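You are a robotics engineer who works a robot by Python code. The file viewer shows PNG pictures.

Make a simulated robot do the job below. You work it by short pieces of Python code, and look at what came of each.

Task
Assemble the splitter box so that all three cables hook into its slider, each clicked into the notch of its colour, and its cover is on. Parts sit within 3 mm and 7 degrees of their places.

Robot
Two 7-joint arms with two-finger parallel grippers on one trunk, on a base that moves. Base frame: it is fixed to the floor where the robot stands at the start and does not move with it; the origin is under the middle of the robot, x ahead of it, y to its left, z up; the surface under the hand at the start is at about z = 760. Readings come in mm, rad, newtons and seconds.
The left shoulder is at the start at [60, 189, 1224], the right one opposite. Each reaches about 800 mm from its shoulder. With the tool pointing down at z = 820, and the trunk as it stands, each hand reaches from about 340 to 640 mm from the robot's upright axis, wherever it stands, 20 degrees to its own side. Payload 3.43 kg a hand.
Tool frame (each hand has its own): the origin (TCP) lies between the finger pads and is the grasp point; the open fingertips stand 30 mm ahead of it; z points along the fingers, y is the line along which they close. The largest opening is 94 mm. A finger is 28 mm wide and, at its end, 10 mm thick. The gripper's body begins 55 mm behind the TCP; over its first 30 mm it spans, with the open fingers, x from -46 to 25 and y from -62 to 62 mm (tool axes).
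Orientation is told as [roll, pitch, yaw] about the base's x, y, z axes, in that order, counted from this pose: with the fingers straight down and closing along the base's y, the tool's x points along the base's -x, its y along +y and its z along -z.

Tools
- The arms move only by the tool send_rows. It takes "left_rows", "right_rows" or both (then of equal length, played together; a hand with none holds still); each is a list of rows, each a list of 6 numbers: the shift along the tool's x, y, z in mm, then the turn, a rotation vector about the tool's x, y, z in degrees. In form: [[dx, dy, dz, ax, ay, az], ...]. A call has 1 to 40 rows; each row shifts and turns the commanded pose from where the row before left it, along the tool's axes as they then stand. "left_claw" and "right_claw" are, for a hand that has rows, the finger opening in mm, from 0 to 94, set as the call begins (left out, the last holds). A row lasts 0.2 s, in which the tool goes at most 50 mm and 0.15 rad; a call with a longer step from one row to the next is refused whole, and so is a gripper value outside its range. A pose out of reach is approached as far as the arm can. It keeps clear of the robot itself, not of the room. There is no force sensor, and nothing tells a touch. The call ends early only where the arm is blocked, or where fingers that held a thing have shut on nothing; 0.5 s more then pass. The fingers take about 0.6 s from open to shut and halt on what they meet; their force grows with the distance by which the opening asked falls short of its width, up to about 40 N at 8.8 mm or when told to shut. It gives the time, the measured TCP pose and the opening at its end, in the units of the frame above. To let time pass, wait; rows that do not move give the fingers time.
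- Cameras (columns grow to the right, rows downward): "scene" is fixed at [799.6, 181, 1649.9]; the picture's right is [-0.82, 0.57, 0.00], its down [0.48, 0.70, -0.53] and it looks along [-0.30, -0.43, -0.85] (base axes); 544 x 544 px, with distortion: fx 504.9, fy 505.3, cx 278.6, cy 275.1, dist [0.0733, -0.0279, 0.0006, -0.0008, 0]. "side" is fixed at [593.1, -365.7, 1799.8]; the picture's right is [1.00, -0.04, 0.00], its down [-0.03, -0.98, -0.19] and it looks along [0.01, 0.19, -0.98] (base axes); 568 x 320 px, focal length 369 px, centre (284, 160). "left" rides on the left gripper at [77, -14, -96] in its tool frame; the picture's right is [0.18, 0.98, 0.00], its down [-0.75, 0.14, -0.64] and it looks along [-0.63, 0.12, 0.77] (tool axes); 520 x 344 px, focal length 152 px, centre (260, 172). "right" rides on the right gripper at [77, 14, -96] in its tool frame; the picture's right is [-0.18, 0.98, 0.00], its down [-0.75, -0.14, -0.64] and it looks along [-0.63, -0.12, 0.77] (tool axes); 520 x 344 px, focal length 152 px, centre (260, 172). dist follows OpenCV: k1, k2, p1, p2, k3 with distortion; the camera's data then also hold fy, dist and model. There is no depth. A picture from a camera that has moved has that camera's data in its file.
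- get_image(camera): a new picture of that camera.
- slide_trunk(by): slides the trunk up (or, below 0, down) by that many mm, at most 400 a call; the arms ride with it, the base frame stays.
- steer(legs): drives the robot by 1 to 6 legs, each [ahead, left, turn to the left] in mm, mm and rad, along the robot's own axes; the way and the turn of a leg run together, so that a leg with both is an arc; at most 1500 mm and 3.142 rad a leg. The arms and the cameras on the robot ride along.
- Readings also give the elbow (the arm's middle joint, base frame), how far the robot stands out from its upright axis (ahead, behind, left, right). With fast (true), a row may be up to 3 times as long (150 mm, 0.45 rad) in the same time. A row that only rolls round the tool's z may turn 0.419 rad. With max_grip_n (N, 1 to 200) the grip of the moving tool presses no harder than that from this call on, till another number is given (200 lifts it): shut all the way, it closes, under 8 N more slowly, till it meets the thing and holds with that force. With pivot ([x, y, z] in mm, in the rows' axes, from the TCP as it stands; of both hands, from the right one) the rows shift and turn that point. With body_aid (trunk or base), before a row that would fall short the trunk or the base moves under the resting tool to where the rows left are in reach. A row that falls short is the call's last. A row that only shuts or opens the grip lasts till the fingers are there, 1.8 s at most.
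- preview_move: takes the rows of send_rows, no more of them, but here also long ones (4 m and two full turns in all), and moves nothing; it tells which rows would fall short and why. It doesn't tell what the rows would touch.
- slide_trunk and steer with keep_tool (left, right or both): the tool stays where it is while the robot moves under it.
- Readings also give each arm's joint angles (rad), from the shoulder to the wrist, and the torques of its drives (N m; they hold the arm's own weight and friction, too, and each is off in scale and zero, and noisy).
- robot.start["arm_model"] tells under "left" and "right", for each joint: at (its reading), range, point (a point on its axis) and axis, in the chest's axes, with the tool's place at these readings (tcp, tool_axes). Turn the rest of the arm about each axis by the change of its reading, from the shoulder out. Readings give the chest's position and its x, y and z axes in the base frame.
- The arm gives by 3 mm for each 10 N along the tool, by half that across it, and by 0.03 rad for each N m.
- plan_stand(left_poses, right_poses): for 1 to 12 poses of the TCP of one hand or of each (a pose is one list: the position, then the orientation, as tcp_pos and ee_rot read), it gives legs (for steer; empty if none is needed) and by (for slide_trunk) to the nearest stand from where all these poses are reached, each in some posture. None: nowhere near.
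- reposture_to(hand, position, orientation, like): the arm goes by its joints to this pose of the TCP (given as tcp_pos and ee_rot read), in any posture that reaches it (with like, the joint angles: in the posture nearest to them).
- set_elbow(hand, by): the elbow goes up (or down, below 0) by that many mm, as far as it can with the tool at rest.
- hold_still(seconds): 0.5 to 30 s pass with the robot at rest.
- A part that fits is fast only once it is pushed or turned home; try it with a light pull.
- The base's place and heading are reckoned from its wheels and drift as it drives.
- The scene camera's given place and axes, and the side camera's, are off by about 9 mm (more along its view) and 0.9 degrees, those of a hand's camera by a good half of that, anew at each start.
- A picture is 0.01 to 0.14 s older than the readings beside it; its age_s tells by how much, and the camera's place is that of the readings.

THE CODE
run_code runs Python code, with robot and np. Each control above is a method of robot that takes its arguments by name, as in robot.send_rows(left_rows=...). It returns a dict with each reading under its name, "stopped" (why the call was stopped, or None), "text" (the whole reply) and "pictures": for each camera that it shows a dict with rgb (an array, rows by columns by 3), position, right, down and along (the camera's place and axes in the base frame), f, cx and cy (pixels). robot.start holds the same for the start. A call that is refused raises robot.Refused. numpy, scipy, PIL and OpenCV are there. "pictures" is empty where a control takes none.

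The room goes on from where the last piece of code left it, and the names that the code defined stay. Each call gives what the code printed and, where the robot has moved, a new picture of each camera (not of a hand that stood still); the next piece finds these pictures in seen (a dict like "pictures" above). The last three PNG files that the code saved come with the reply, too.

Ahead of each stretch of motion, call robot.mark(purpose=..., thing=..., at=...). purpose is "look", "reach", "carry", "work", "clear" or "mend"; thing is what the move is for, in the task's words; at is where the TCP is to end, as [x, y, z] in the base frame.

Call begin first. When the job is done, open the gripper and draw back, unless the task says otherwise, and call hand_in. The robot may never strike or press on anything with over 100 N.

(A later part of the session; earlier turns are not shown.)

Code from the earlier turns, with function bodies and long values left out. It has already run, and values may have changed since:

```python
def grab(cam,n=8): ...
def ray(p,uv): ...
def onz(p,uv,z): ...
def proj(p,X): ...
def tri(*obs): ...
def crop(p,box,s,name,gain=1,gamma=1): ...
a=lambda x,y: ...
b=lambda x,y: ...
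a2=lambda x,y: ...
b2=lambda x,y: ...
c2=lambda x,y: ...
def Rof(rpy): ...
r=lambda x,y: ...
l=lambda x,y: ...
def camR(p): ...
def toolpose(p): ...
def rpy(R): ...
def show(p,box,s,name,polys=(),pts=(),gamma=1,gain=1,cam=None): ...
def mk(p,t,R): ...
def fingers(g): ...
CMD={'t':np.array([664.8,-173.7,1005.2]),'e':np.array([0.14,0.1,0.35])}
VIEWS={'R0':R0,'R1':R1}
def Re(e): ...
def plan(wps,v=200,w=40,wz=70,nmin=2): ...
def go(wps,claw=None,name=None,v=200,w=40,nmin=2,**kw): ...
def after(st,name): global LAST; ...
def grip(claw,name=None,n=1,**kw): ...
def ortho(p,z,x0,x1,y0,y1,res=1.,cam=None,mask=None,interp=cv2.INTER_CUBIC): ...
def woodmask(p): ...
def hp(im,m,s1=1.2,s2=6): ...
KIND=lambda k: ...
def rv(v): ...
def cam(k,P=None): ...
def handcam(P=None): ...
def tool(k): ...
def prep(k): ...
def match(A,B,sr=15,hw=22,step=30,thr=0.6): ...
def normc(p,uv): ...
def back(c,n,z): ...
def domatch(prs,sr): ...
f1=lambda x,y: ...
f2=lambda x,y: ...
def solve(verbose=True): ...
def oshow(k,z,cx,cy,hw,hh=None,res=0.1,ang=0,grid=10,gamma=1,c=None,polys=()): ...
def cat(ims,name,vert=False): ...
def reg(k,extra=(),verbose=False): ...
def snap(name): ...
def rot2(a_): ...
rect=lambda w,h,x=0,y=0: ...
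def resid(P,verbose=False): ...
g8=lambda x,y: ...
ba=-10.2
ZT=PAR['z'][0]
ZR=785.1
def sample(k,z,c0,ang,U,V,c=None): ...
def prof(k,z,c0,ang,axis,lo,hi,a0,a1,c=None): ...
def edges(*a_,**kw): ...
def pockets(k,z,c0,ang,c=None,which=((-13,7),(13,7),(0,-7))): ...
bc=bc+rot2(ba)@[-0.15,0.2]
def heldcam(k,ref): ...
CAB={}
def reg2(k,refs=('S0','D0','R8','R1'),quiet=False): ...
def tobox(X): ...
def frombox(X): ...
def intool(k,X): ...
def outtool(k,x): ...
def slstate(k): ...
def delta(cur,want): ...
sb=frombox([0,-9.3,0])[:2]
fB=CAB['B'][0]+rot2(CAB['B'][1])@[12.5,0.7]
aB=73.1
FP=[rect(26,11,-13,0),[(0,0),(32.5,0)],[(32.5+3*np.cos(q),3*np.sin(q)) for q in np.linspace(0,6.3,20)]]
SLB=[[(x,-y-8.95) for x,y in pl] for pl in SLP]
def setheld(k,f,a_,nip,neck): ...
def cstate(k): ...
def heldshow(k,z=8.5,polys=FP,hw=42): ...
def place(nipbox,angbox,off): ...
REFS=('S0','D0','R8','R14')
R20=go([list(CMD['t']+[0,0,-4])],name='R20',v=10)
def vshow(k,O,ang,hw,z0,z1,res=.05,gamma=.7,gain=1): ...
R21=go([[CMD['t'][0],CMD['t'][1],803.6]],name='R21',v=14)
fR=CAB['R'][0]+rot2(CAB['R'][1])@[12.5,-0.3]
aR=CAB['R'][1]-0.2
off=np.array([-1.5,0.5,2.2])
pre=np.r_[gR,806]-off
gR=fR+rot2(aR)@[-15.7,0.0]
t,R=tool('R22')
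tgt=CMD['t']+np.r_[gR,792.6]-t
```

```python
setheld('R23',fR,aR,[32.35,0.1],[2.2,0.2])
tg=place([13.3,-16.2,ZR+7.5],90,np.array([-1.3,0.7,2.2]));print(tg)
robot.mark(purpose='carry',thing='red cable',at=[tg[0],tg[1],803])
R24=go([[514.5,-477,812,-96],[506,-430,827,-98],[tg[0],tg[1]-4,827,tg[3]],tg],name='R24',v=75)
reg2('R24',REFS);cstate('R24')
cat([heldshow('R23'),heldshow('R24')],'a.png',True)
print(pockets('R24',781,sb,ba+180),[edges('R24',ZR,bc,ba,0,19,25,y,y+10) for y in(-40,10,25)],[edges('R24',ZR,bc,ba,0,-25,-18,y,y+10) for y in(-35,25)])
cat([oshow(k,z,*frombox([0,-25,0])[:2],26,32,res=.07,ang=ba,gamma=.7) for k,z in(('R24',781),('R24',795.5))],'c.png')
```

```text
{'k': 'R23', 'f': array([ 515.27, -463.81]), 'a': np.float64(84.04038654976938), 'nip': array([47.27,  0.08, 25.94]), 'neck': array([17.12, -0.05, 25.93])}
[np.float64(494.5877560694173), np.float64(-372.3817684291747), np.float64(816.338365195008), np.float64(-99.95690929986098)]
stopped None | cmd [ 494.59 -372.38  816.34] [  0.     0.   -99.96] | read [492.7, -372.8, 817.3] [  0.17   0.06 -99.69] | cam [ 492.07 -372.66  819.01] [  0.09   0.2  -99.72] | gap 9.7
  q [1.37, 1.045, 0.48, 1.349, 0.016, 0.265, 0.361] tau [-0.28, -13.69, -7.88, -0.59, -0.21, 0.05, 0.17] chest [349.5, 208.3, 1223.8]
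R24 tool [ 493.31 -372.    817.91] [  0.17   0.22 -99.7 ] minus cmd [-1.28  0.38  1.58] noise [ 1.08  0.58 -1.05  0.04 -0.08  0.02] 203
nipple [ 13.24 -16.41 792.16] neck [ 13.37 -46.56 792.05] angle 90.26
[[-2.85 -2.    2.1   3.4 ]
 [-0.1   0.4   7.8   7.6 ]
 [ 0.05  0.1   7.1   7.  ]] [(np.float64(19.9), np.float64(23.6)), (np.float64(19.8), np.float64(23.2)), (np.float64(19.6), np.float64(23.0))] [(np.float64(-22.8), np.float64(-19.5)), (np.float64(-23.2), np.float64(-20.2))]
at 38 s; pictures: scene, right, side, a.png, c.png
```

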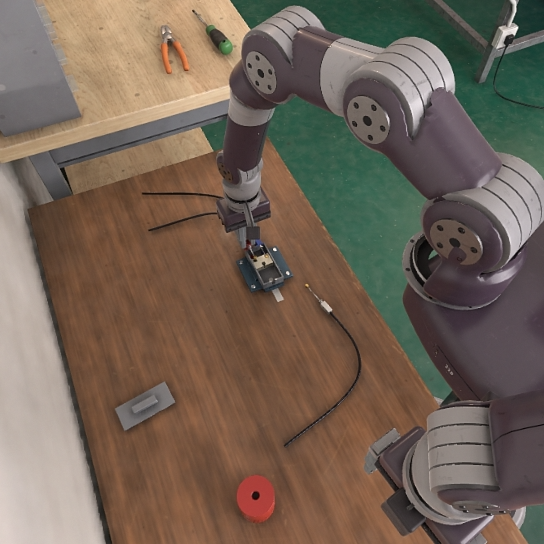

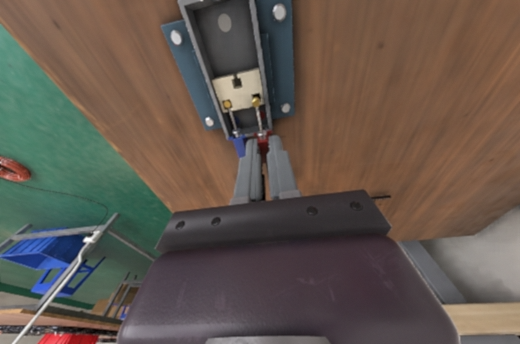

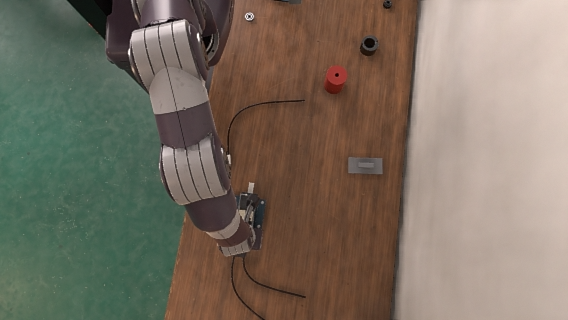

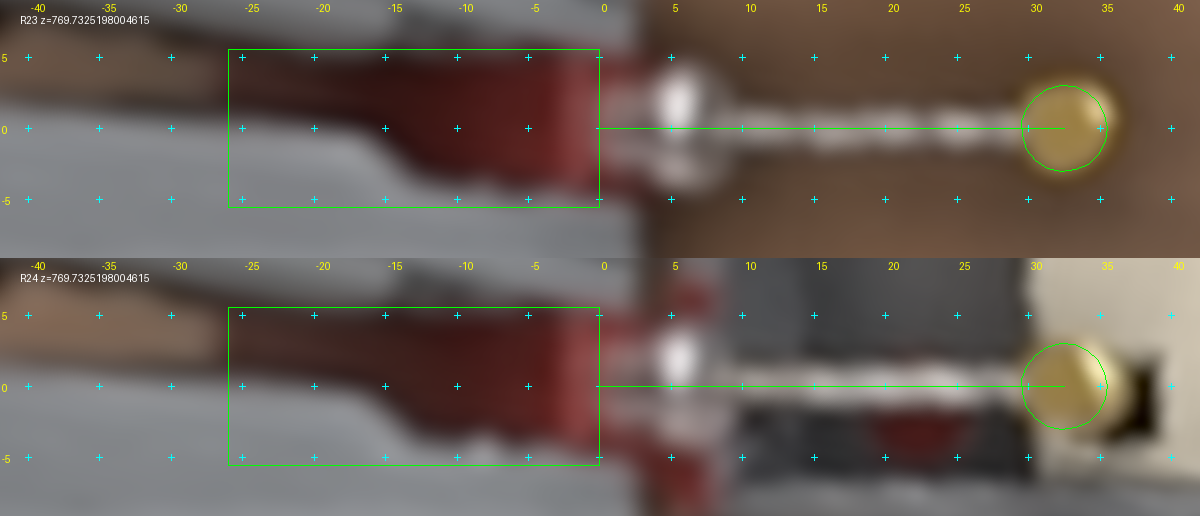

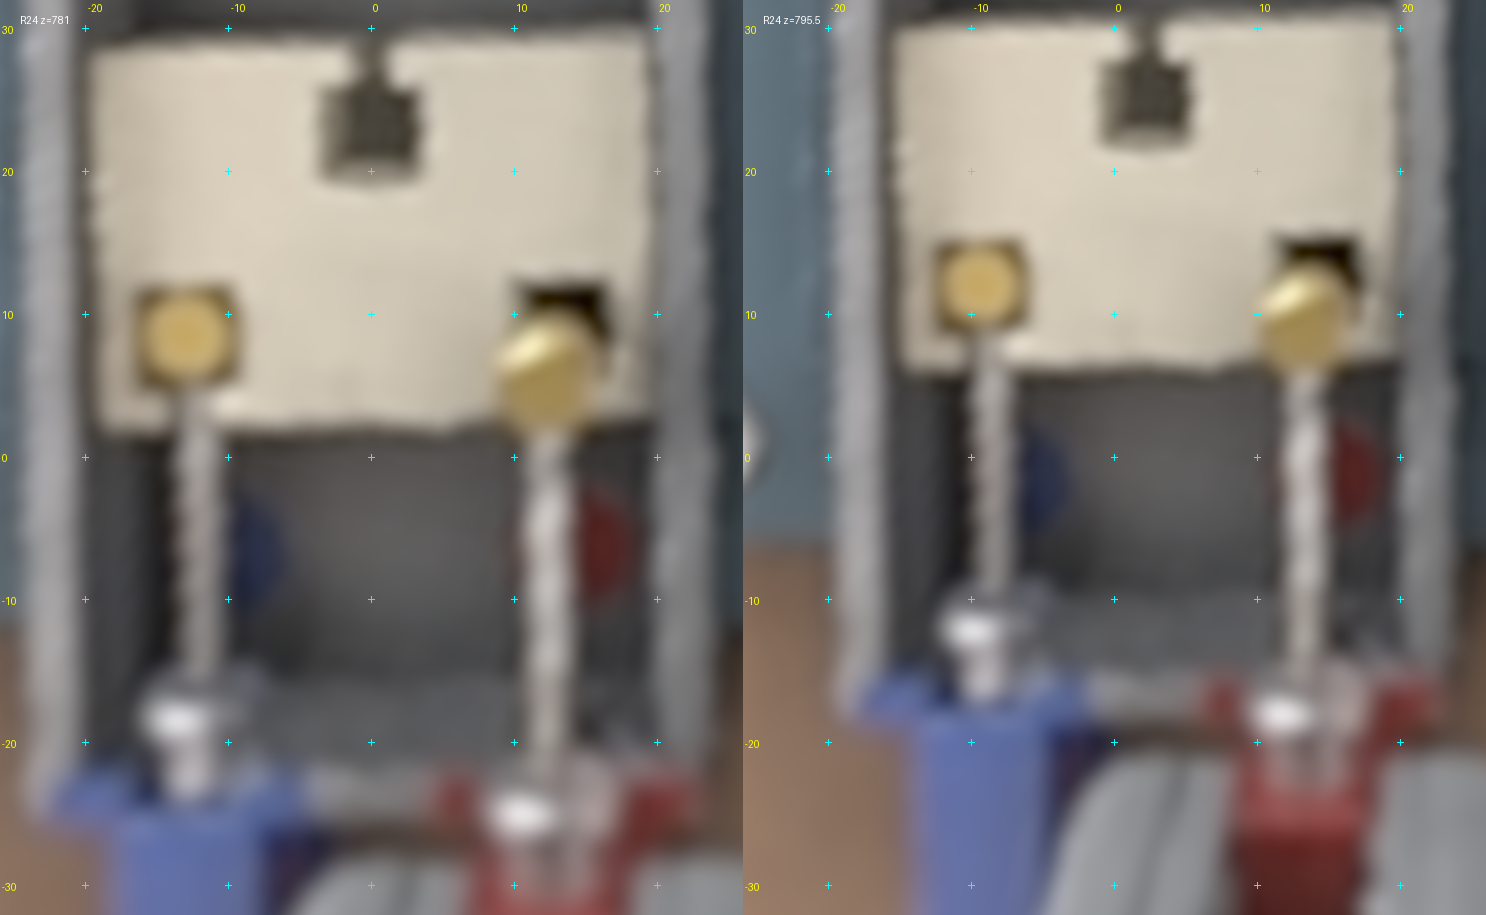

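```python
n,e,an=cstate('R24')
R25=go([list(CMD['t']+delta(n,[13.15,-16.3,784.3]))],name='R25',v=18)
reg2('R25',REFS);n,e,an=cstate('R25')
cat([oshow(k,z,*frombox([0,-25,0])[:2],26,32,res=.07,ang=ba,gamma=.7) for k,z in(('R25',781),('R25',787))],'c.png')
```

```text
nipple [ 13.24 -16.41 792.16] neck [ 13.37 -46.56 792.05] angle 90.26
stopped None | cmd [ 494.52 -372.26  808.48] [  0.     0.   -99.96] | read [493.0, -372.6, 810.6] [  0.17   0.06 -99.81] | cam [ 492.32 -373.14  811.15] [  0.15   0.23 -99.67] | gap 9.7
  q [1.372, 1.07, 0.48, 1.332, 0.017, 0.26, 0.358] tau [0.05, -13.65, -7.29, -0.29, -0.26, -0.07, 0.22] chest [349.6, 208.4, 1223.8]
R25 tool [ 492.9  -372.22  810.86] [  0.19   0.22 -99.7 ] minus cmd [-1.62  0.04  2.38] noise [ 0.54  0.88 -0.3   0.01 -0.04 -0.02] 183
nipple [ 12.88 -16.7  785.1 ] neck [ 13.02 -46.85 785.  ] angle 90.26
at 39 s; pictures: scene, right, side, c.png
```

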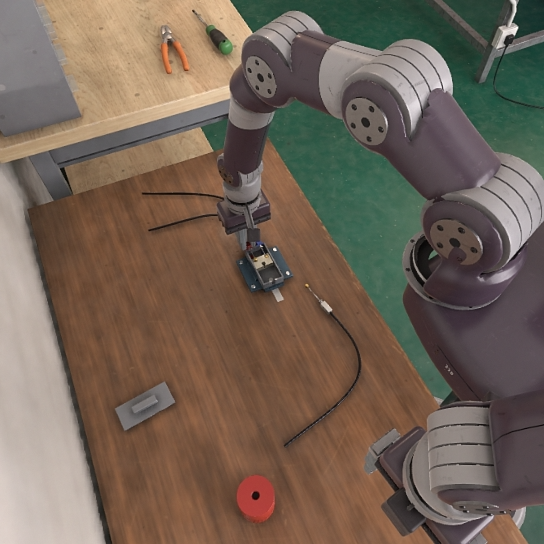

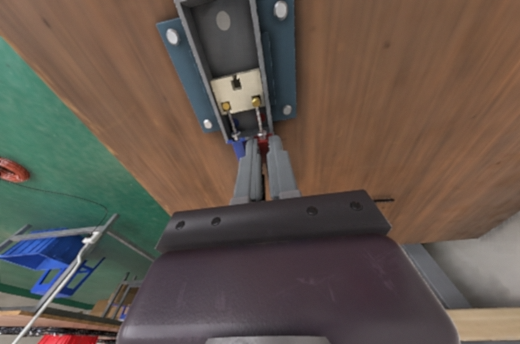

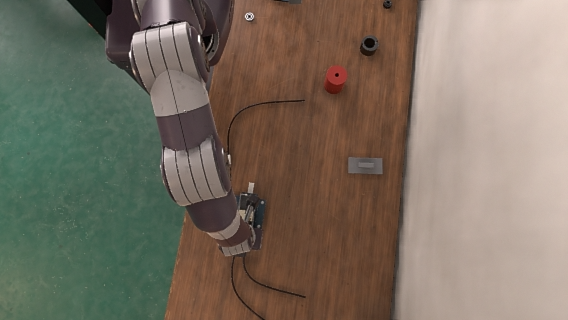

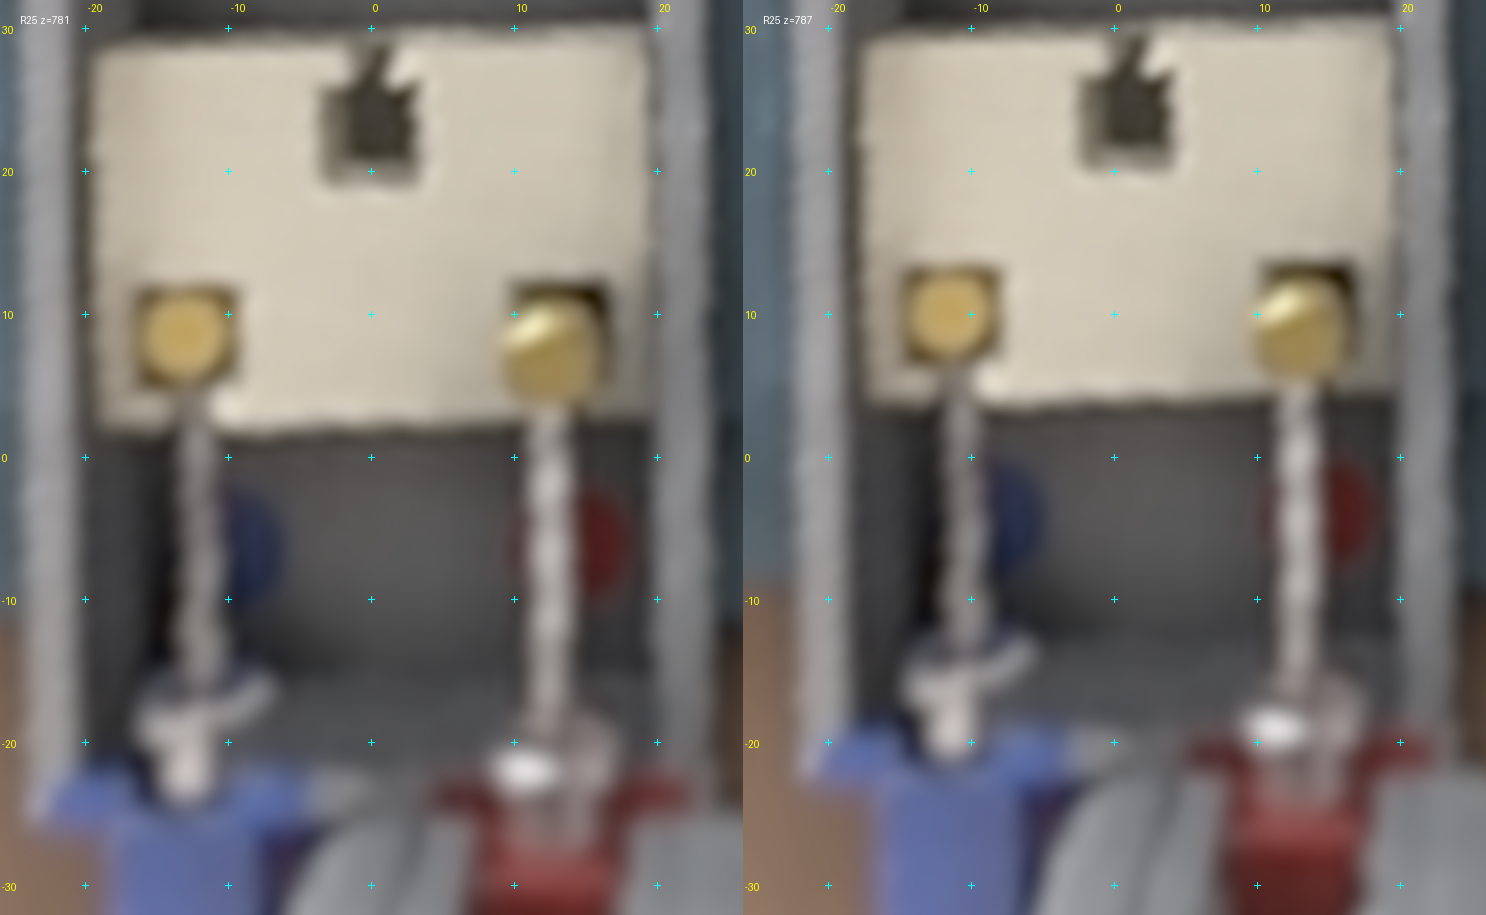

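```python
robot.mark(purpose='work',thing='red cable',at=[494,-372,802])
R26=go([list(CMD['t']+delta(n,[13.15,-16.1,784.0])),list(CMD['t']+delta(n,[13.15,-16.1,776.7]))],name='R26',v=12)
reg2('R26',REFS);n,e,an=cstate('R26')
crop(R26,(205,60,295,160),10,'b.png',gamma=.8)
cat([heldshow('R25'),heldshow('R26')],'a.png',True)
```

```text
stopped None | cmd [ 494.89 -371.72  800.08] [  0.     0.   -99.96] | read [493.7, -371.7, 803.3] [  0.11   0.06 -99.81] | cam [ 492.8  -371.96  803.42] [  0.34   0.22 -99.78] | gap 9.7
  q [1.37, 1.094, 0.48, 1.312, 0.012, 0.255, 0.365] tau [-0.19, -13.25, -6.95, -0.13, -0.14, -0.05, 0.08] chest [349.6, 208.7, 1223.8]
R26 tool [ 493.53 -371.6   803.16] [  0.22   0.24 -99.69] minus cmd [-1.35  0.12  3.09] noise [ 0.82  0.27 -0.25  0.07  0.12  0.1 ] 168
nipple [ 13.4  -15.97 777.42] neck [ 13.55 -46.12 777.31] angle 90.27
at 40 s; pictures: scene, right, side, b.png, a.png
```

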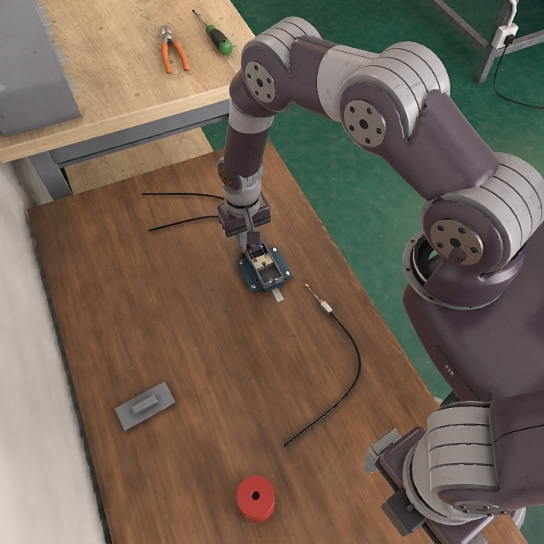

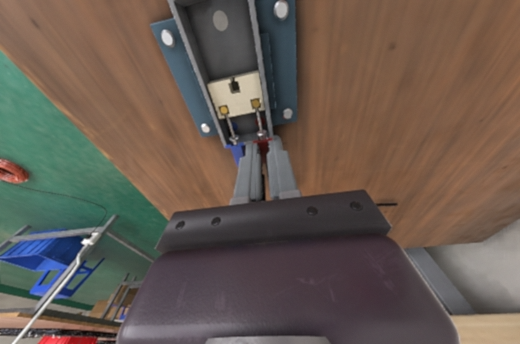

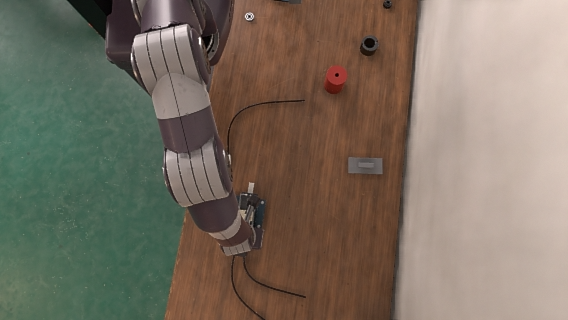

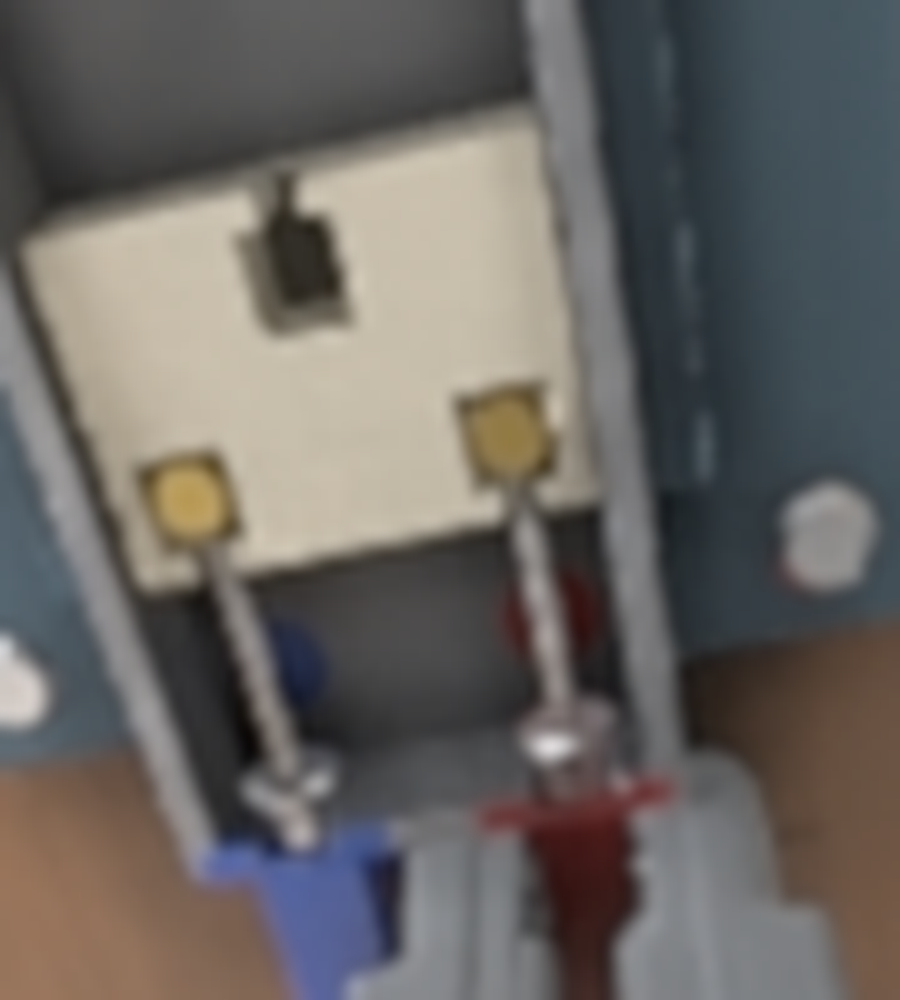

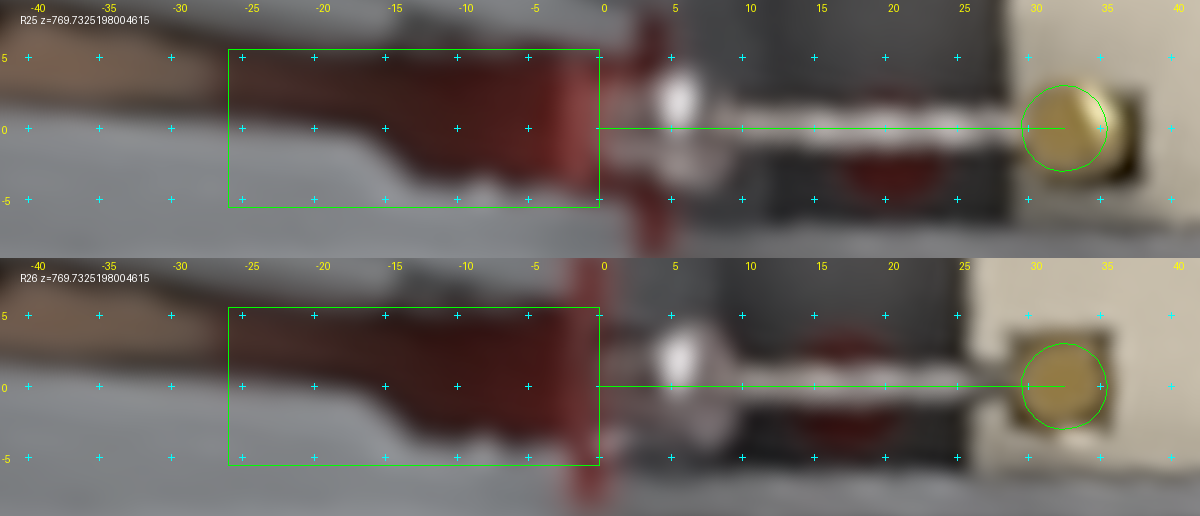

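```python
R27=go([[CMD['t'][0],CMD['t'][1],795.3]],name='R27',v=10)
reg2('R27',REFS);cstate('R27')
R28=go([[CMD['t'][0],CMD['t'][1],804.0]],name='R28',v=15)
reg2('R28',REFS);cstate('R28')
def boxrise(k0,k1,ys):
    # height change of the box's parts between two views, from the apparent width of the box
    for k in (k0,k1):
        print(k,[(np.mean(edges(k,ZR,bc,ba,0,18.5,25,y,y+10)).round(2),np.mean(edges(k,ZR,bc,ba,0,-26,-18,y,y+10)).round(2)) for y in ys])
boxrise('R27','R28',(-40,10))
cat([crop(p,(195,60,295,160),7,'b.png',gamma=.8) for p in (R27,R28)],'b.png')
def diffim(p,q,box,s,name):
    d_=dict(rgb=np.clip(128+3*(q['rgb']*p['rgb'].mean()/q['rgb'].mean()-p['rgb']),0,255));return crop(d_,box,s,name)
cat([diffim(R20,R21,(170,0,340,170),4,'a.png'),diffim(R27,R28,(140,0,310,170),4,'a.png')],'a.png')
```

```text
stopped None | cmd [ 494.89 -371.72  795.3 ] [  0.     0.   -99.96] | read [493.8, -371.8, 803.1] [  0.11   0.17 -99.69] | cam [ 492.99 -372.09  803.27] [  0.34   0.34 -99.73] | gap 9.7
  q [1.368, 1.101, 0.475, 1.304, 0.014, 0.262, 0.365] tau [-0.01, -8.74, -4.4, 0.68, -0.07, -0.18, 0.12] chest [348.8, 209.9, 1224.2]
R27 tool [ 493.53 -371.76  802.73] [  0.15   0.24 -99.66] minus cmd [-1.36 -0.05  7.43] noise [ 0.82  0.41 -0.7  -0.03  0.21  0.07] 170
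nipple [ 13.37 -16.13 776.99] neck [ 13.53 -46.28 776.87] angle 90.3
stopped None | cmd [ 494.89 -371.72  804.  ] [  0.     0.   -99.96] | read [494.1, -371.0, 805.1] [  0.23  -0.11 -99.69] | cam [ 491.97 -372.43  806.97] [  0.31  -0.11 -99.7 ] | gap 9.7
  q [1.368, 1.08, 0.485, 1.323, 0.012, 0.246, 0.367] tau [-0.39, -14.24, -7.93, -0.2, -0.16, 0.2, 0.22] chest [349.6, 208.8, 1223.7]
R28 tool [ 493.52 -371.49  805.53] [  0.26  -0.09 -99.68] minus cmd [-1.37  0.22  1.53] noise [ 1.61  0.84 -1.42  0.05  0.05  0.02] 170
nipple [ 13.38 -16.01 779.52] neck [ 13.53 -46.16 779.58] angle 90.28
R27 [(np.float64(21.75), np.float64(-21.1)), (np.float64(21.35), np.float64(-21.65))]
R28 [(np.float64(21.7), np.float64(-22.05)), (np.float64(21.3), np.float64(-22.45))]
at 42 s; pictures: scene, side, b.png, a.png
```

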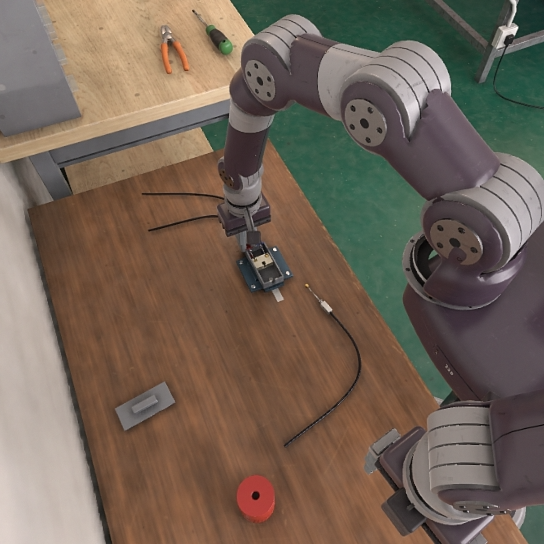

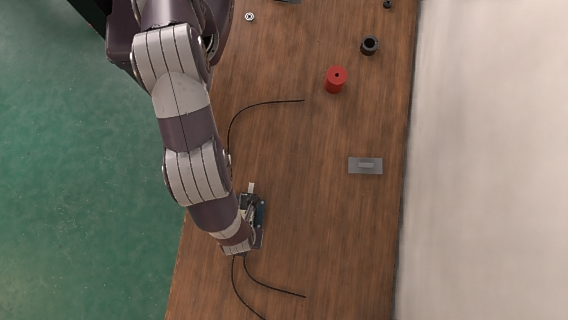

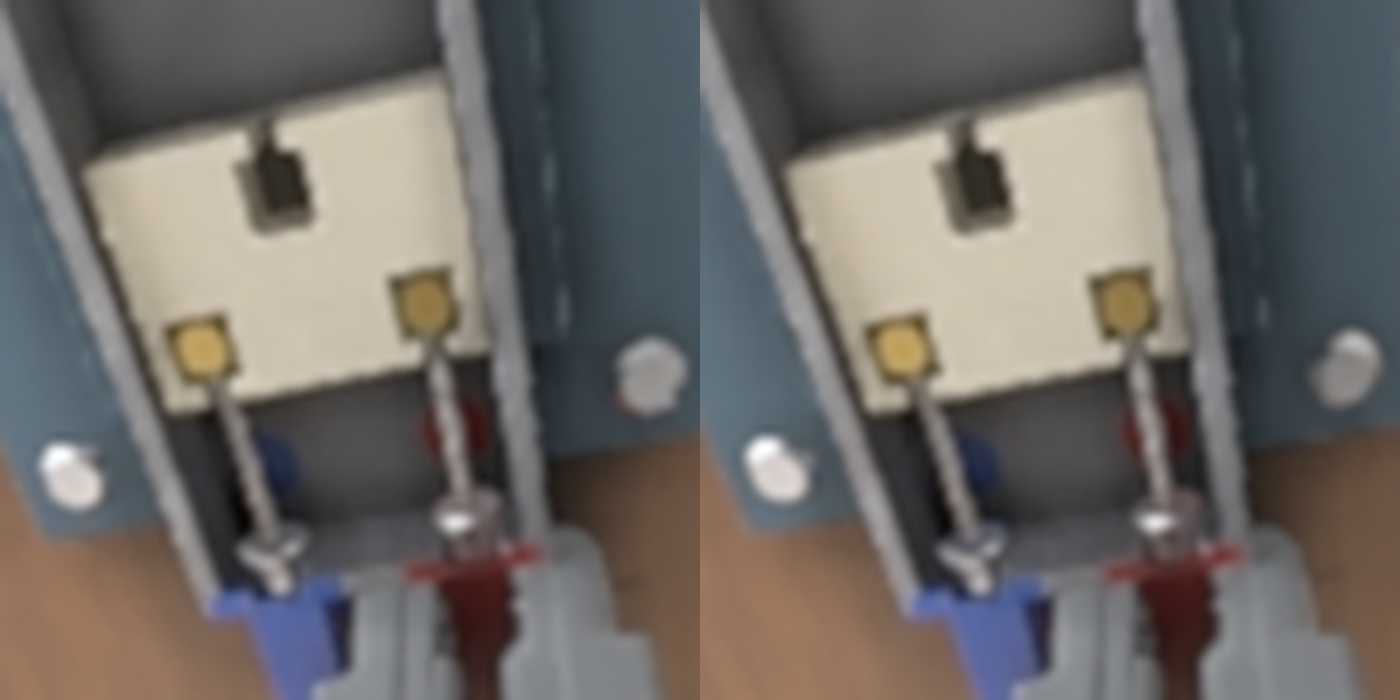

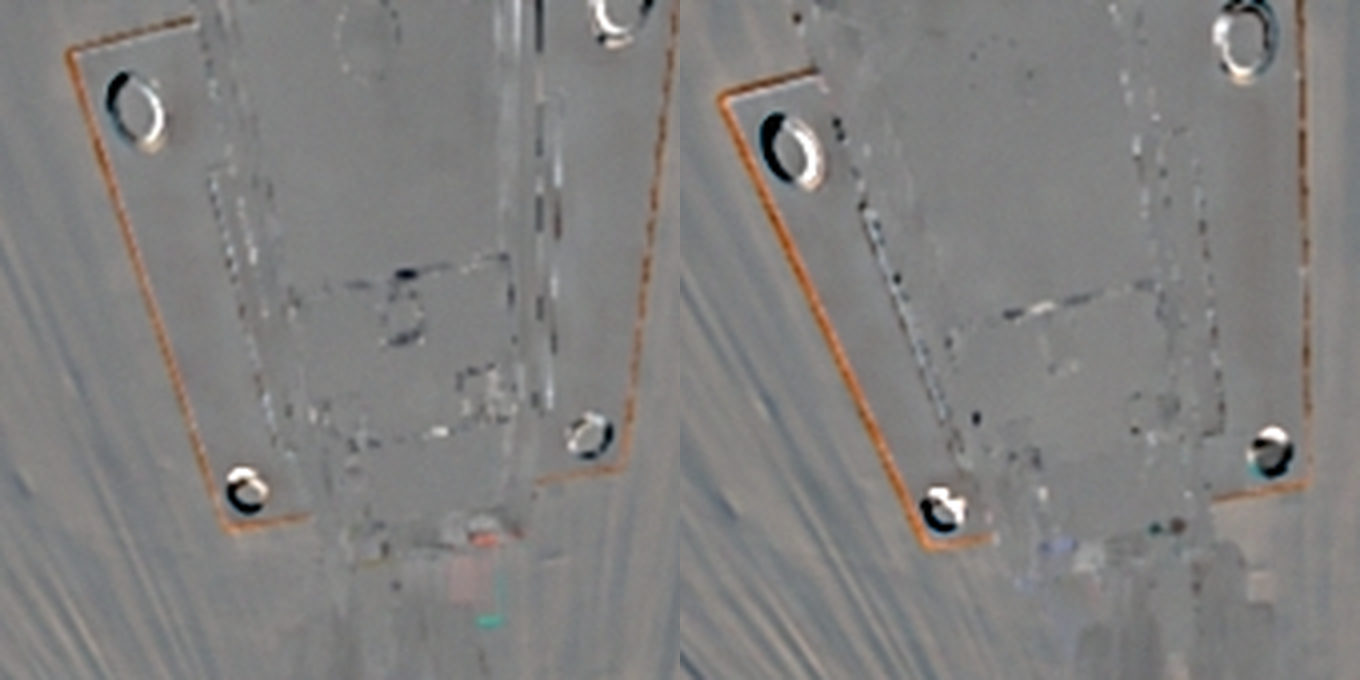

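```python
go([[CMD['t'][0],CMD['t'][1],800.6]],v=17,nmin=1)
robot.mark(purpose='clear',thing='red cable',at=[494,-374,825])
grip(15.5)
fW=CAB['W'][0]+rot2(CAB['W'][1])@[12.1,-0.15];aW=CAB['W'][1]-0.2
gW=fW+rot2(aW)@[-15.5,0];print(gW,aW)
for yw in (92,88,85):
    wpsW=[[494.6,-373.3,822,-100],[490,-350,842,-88],[448,-180,838,yw-12],[gW[0]+1.3,gW[1]-1,804,yw]]
    rows,_=plan(wpsW+[[gW[0]+1.3,gW[1]-1,790,yw]],v=150,w=40);print(yw,len(rows),robot.preview_move(right_rows=rows)['text'])
```

```text
stopped None | cmd [ 494.89 -371.72  800.6 ] [  0.     0.   -99.96] | read [493.5, -370.9, 803.4] [  0.17  -0.06 -99.69] | cam [ 492.73 -371.77  803.53] [  0.21   0.09 -99.72] | gap 9.7
  q [1.368, 1.091, 0.482, 1.316, 0.014, 0.25, 0.363] tau [-0.32, -13.65, -7.28, 0.12, -0.18, 0.33, 0.15] chest [349.4, 208.4, 1223.8]
stopped None | cmd [ 494.89 -371.72  800.6 ] [  0.     0.   -99.96] | read [493.8, -370.4, 803.4] [  0.17  -0.06 -99.69] | cam [ 493.06 -371.31  803.5 ] [  0.16   0.12 -99.71] | gap 16.0
  q [1.368, 1.091, 0.482, 1.314, 0.012, 0.251, 0.367] tau [0.15, -13.33, -7.33, -0.03, -0.08, 0.16, 0.1] chest [349.6, 208.8, 1223.8]
[ 441.27 -153.55] -87.86620877672961
92 32 every row is in reach
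88 31 every row is in reach
85 31 every row is in reach
at 43 s; pictures: scene, right, side
```

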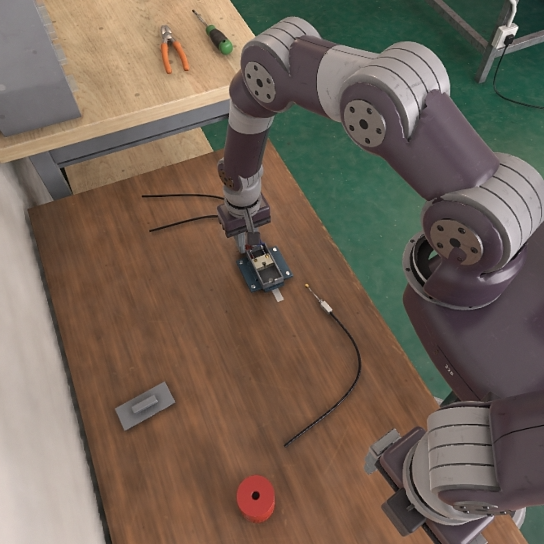

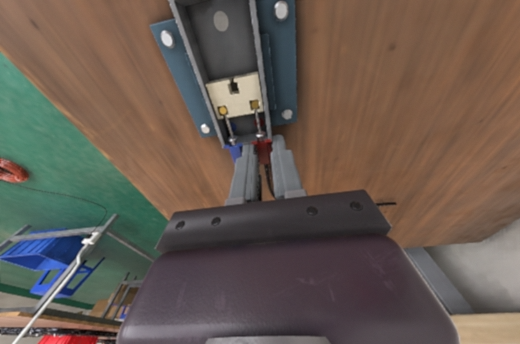

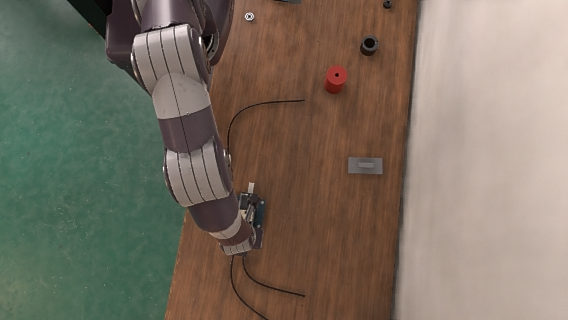

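```python
yw=88.5
robot.mark(purpose='reach',thing='white cable',at=[gW[0],gW[1],792])
R29=go([[494.6,-373.3,822,-100],[490,-350,842,-88],[448,-180,836,yw-12],[gW[0]+1.3,gW[1]-1,806,yw]],name='R29',v=150,w=40)
reg2('R29',REFS)
VIEWS['S29']=grab('scene');VIEWS['D29']=grab('side')
FPW=[rect(26,11,-13,0),[(0,0),(51,0)],[(51+3*np.cos(q),3*np.sin(q)) for q in np.linspace(0,6.3,20)]]
cat([oshow('R29',ZT+h,*fW,58,13,ang=aW,res=.08,gamma=.8,grid=5,polys=FPW) for h in (10,8.5)],'a.png',True)
cat([oshow(k,z,*bc,30,75,res=.14,ang=ba,gamma=.7,polys=SLB) for k,z in(('D29',781),('S29',781))],'c.png')
```

```text
stopped None | cmd [ 442.57 -154.55  806.  ] [ 0.   0.  88.5] | read [442.1, -153.2, 807.2] [ 0.   -0.11 88.58] | cam [ 440.65 -153.43  809.34] [-0.07 -0.02 88.68] | gap 15.8
  q [1.401, 0.302, 1.616, 1.374, -0.009, -0.15, -2.934] tau [0.22, -7.26, -4.38, 1.62, -0.22, 0.01, 0.21] chest [349.0, 210.4, 1220.7]
R29 tool [ 441.02 -152.92  807.93] [-0.04 -0.07 88.69] minus cmd [-1.55  1.63  1.93] noise [ 0.45  0.35 -1.44  0.08  0.03  0.01] 173
at 49 s; pictures: scene, right, side, a.png, c.png
```

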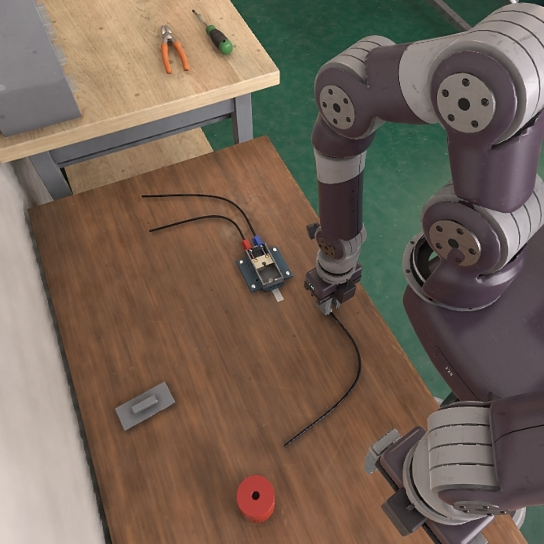

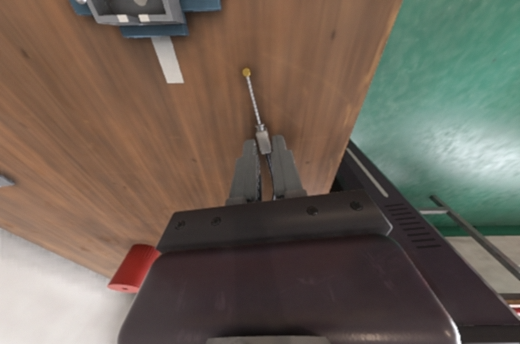

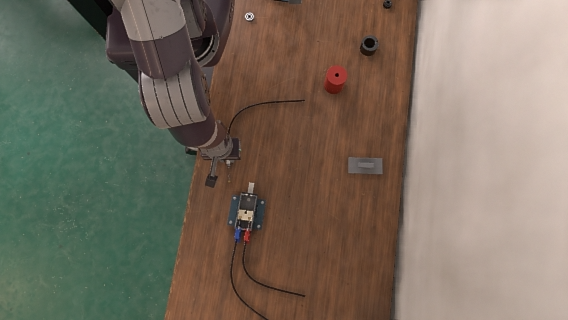

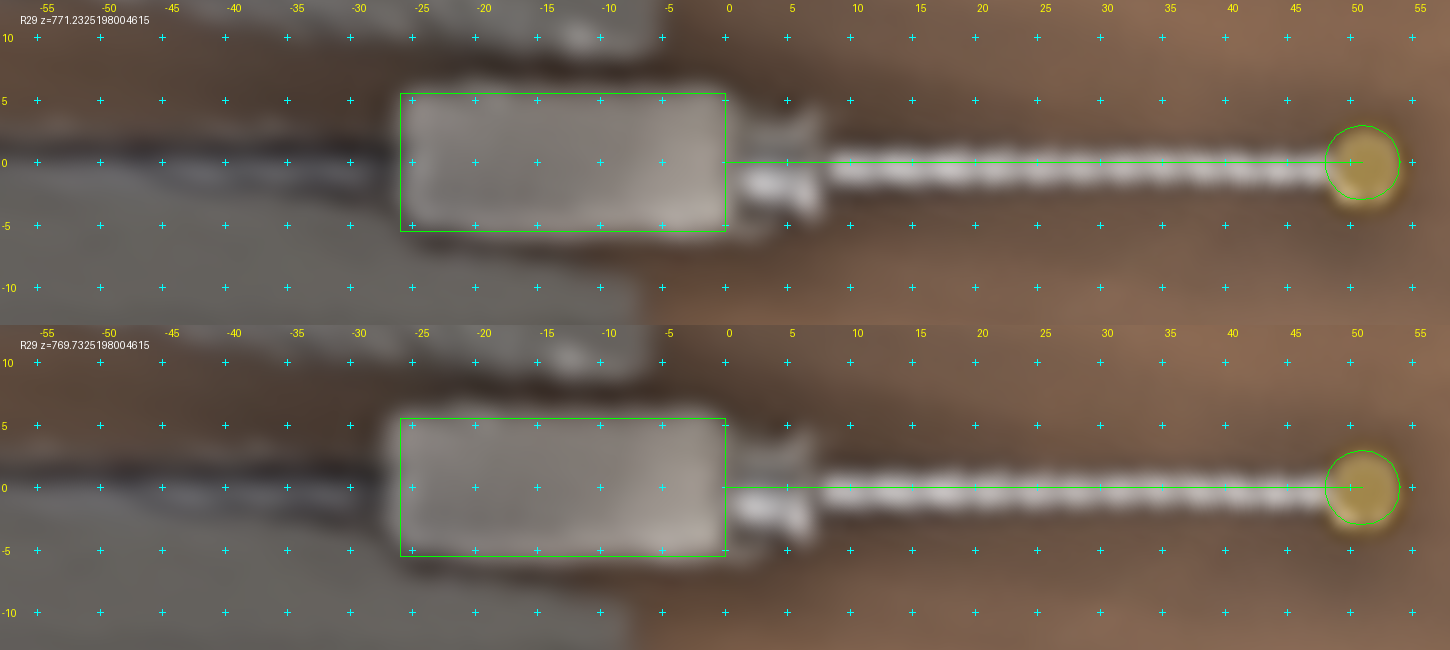

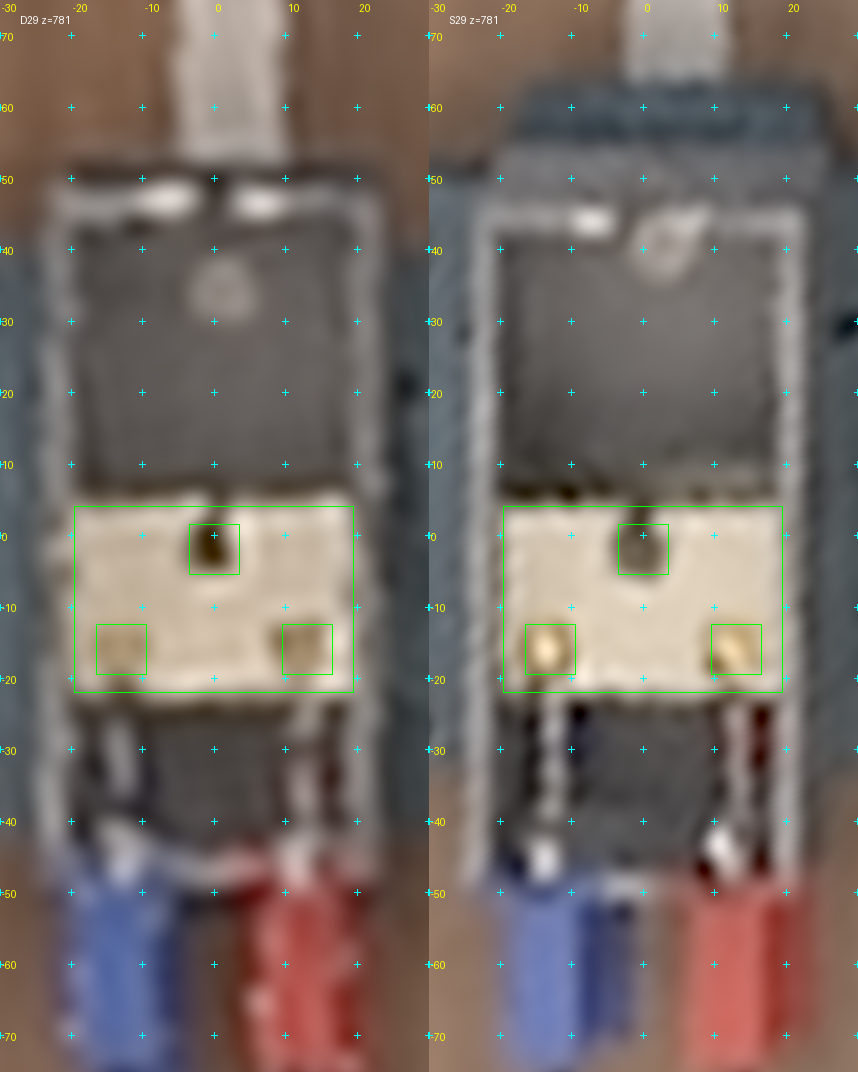

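```python
gW=fW+rot2(aW)@[-15.2,0.0]
t,R=tool('R29');tgt=CMD['t']+np.r_[gW,792.5]-t
go([list(tgt)],claw=24,v=28)
R30=grip(0,'R30')
REFW=('S0','D0','R8','R29')
reg2('R30',REFW)
t,R=tool('R30');aW2=rpy(R)[2]-180;fW2=t[:2]+rot2(aW2)@[15,0]
cat([oshow('R30',ZT+8.5,*fW2,58,13,ang=aW2,res=.08,gamma=.8,grid=5,polys=FPW)],'a.png',True)
print([edges('R30',ZT+6,fW2,aW2,1,-3.5,3.5,x,x+8) for x in (10,24,38)])
```

```text
stopped None | cmd [ 442.83 -155.48  790.57] [ 0.   0.  88.5] | read [442.9, -156.7, 792.8] [ 0.   -0.23 88.58] | cam [ 440.75 -154.88  792.95] [-0.04 -0.17 88.64] | gap 23.5
  q [1.398, 0.445, 1.543, 1.351, -0.007, -0.195, -2.934] tau [0.01, -7.87, -3.99, 2.03, -0.09, -0.17, 0.18] chest [349.5, 208.8, 1222.8]
stopped None | cmd [ 442.83 -155.48  790.57] [ 0.   0.  88.5] | read [440.8, -155.4, 793.8] [ 0.11 -0.23 88.46] | cam [ 441.56 -156.38  793.56] [ 0.09 -0.14 88.47] | gap 9.6
  q [1.396, 0.443, 1.543, 1.351, 0.007, -0.194, -2.943] tau [-0.39, -6.89, -4.25, 1.6, -0.34, -0.16, 0.15] chest [350.3, 210.2, 1222.6]
R30 tool [ 441.37 -154.83  793.42] [ 0.05 -0.16 88.62] minus cmd [-1.46  0.65  2.85] noise [-0.04  1.42 -0.15  0.05 -0.04  0.15] 187
[(np.float64(-1.4), np.float64(0.8)), (np.float64(-1.4), np.float64(0.9)), (np.float64(-1.2), np.float64(0.9))]
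at 51 s; pictures: scene, right, side, a.png
```

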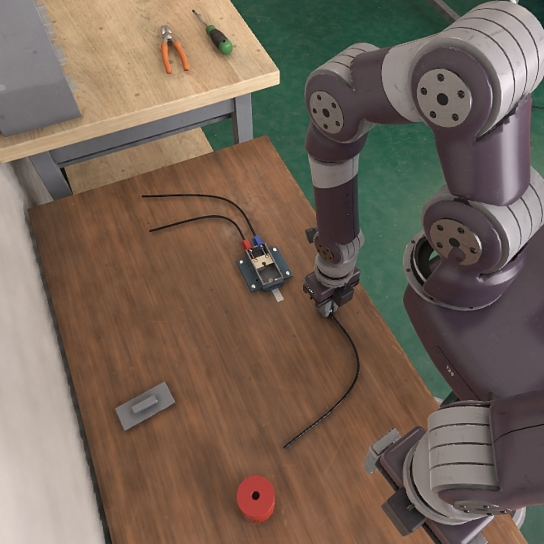

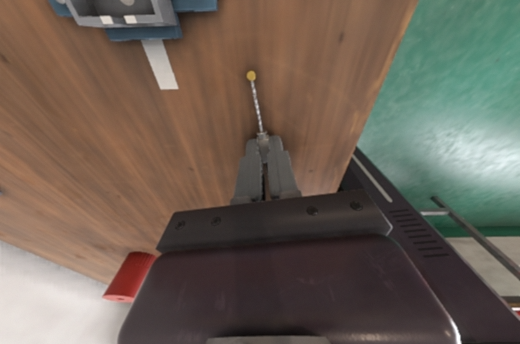

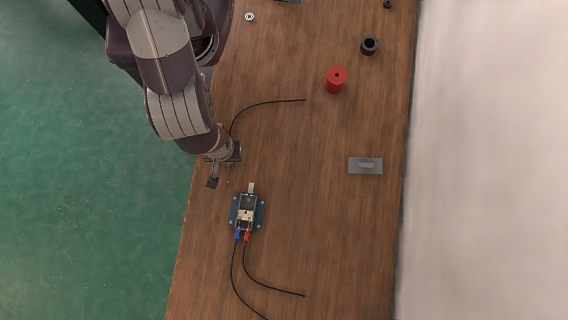

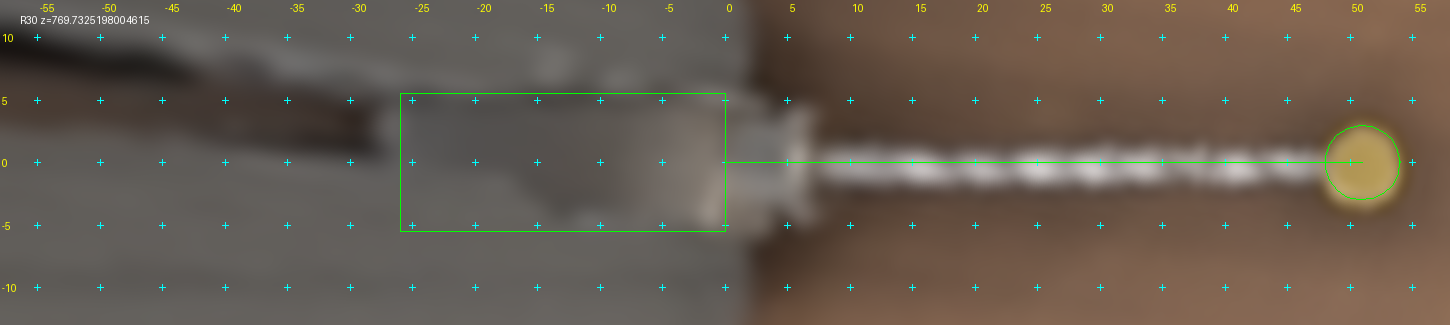

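```python
setheld('R30',fW2,aW2,[51.0,-0.1],[2.4,-0.15])
tg=place([0.0,-2.2,ZR+8],-90,np.array([-1.7,1.2,2.2]));print(tg)
robot.mark(purpose='carry',thing='white cable',at=[tg[0],tg[1],804])
R31=go([[444,-158,812,88.3],[475,-200,827,84],[tg[0]-1,tg[1]+3,828,tg[3]],tg],name='R31',v=75)
reg2('R31',REFW);cstate('R31')
cat([heldshow('R30',polys=FPW,hw=56),heldshow('R31',polys=FPW,hw=56)],'a.png',True)
print(pockets('R31',781,sb,ba+180),[edges('R31',ZR,bc,ba,0,19,25,y,y+10) for y in(-20,10,30)],[edges('R31',ZR,bc,ba,0,-25,-19,y,y+10) for y in(-20,10,30)])
cat([oshow(k,z,*frombox([0,15,0])[:2],26,40,res=.07,ang=ba,gamma=.7) for k,z in(('R31',781),('R31',795.5))],'c.png')
```

```text
{'k': 'R30', 'f': array([ 441.01, -169.83]), 'a': np.float64(-91.3814152161125), 'nip': array([66.08,  0.08, 26.49]), 'neck': array([17.48,  0.13, 26.63])}
[np.float64(504.47025726493035), np.float64(-245.20157736494406), np.float64(817.3942719403892), np.float64(79.74119421650698)]
stopped None | cmd [ 504.47 -245.2   817.39] [ 0.    0.   79.74] | read [504.5, -243.8, 817.9] [ 0.   -0.06 79.93] | cam [ 504.2  -243.34  818.71] [ 0.03 -0.01 80.04] | gap 9.6
  q [1.236, 0.644, 1.065, 1.435, 0.016, -0.002, -2.642] tau [-0.36, -10.46, -6.72, 0.66, -0.18, -0.09, 0.17] chest [350.3, 208.7, 1223.6]
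R31 tool [ 503.85 -243.25  819.12] [ 0.02 -0.05 80.09] minus cmd [-0.62  1.95  1.73] noise [-0.3  -0.06  0.35  0.06 -0.01  0.05] 214
nipple [  1.32  -1.25 792.57] neck [  1.03  47.35 792.47] angle -89.65
[[ 0.4  -3.35  7.6   1.3 ]
 [ 0.5  -0.35  7.6   7.3 ]
 [ 2.6  -0.45  2.2   7.1 ]] [(np.float64(19.8), np.float64(22.8)), (np.float64(20.1), np.float64(23.1)), (np.float64(20.3), np.float64(23.5))] [(np.float64(-23.3), np.float64(-20.5)), (np.float64(-23.1), np.float64(-19.9)), (np.float64(-22.9), np.float64(-19.8))]
at 53 s; pictures: scene, right, side, a.png, c.png
```

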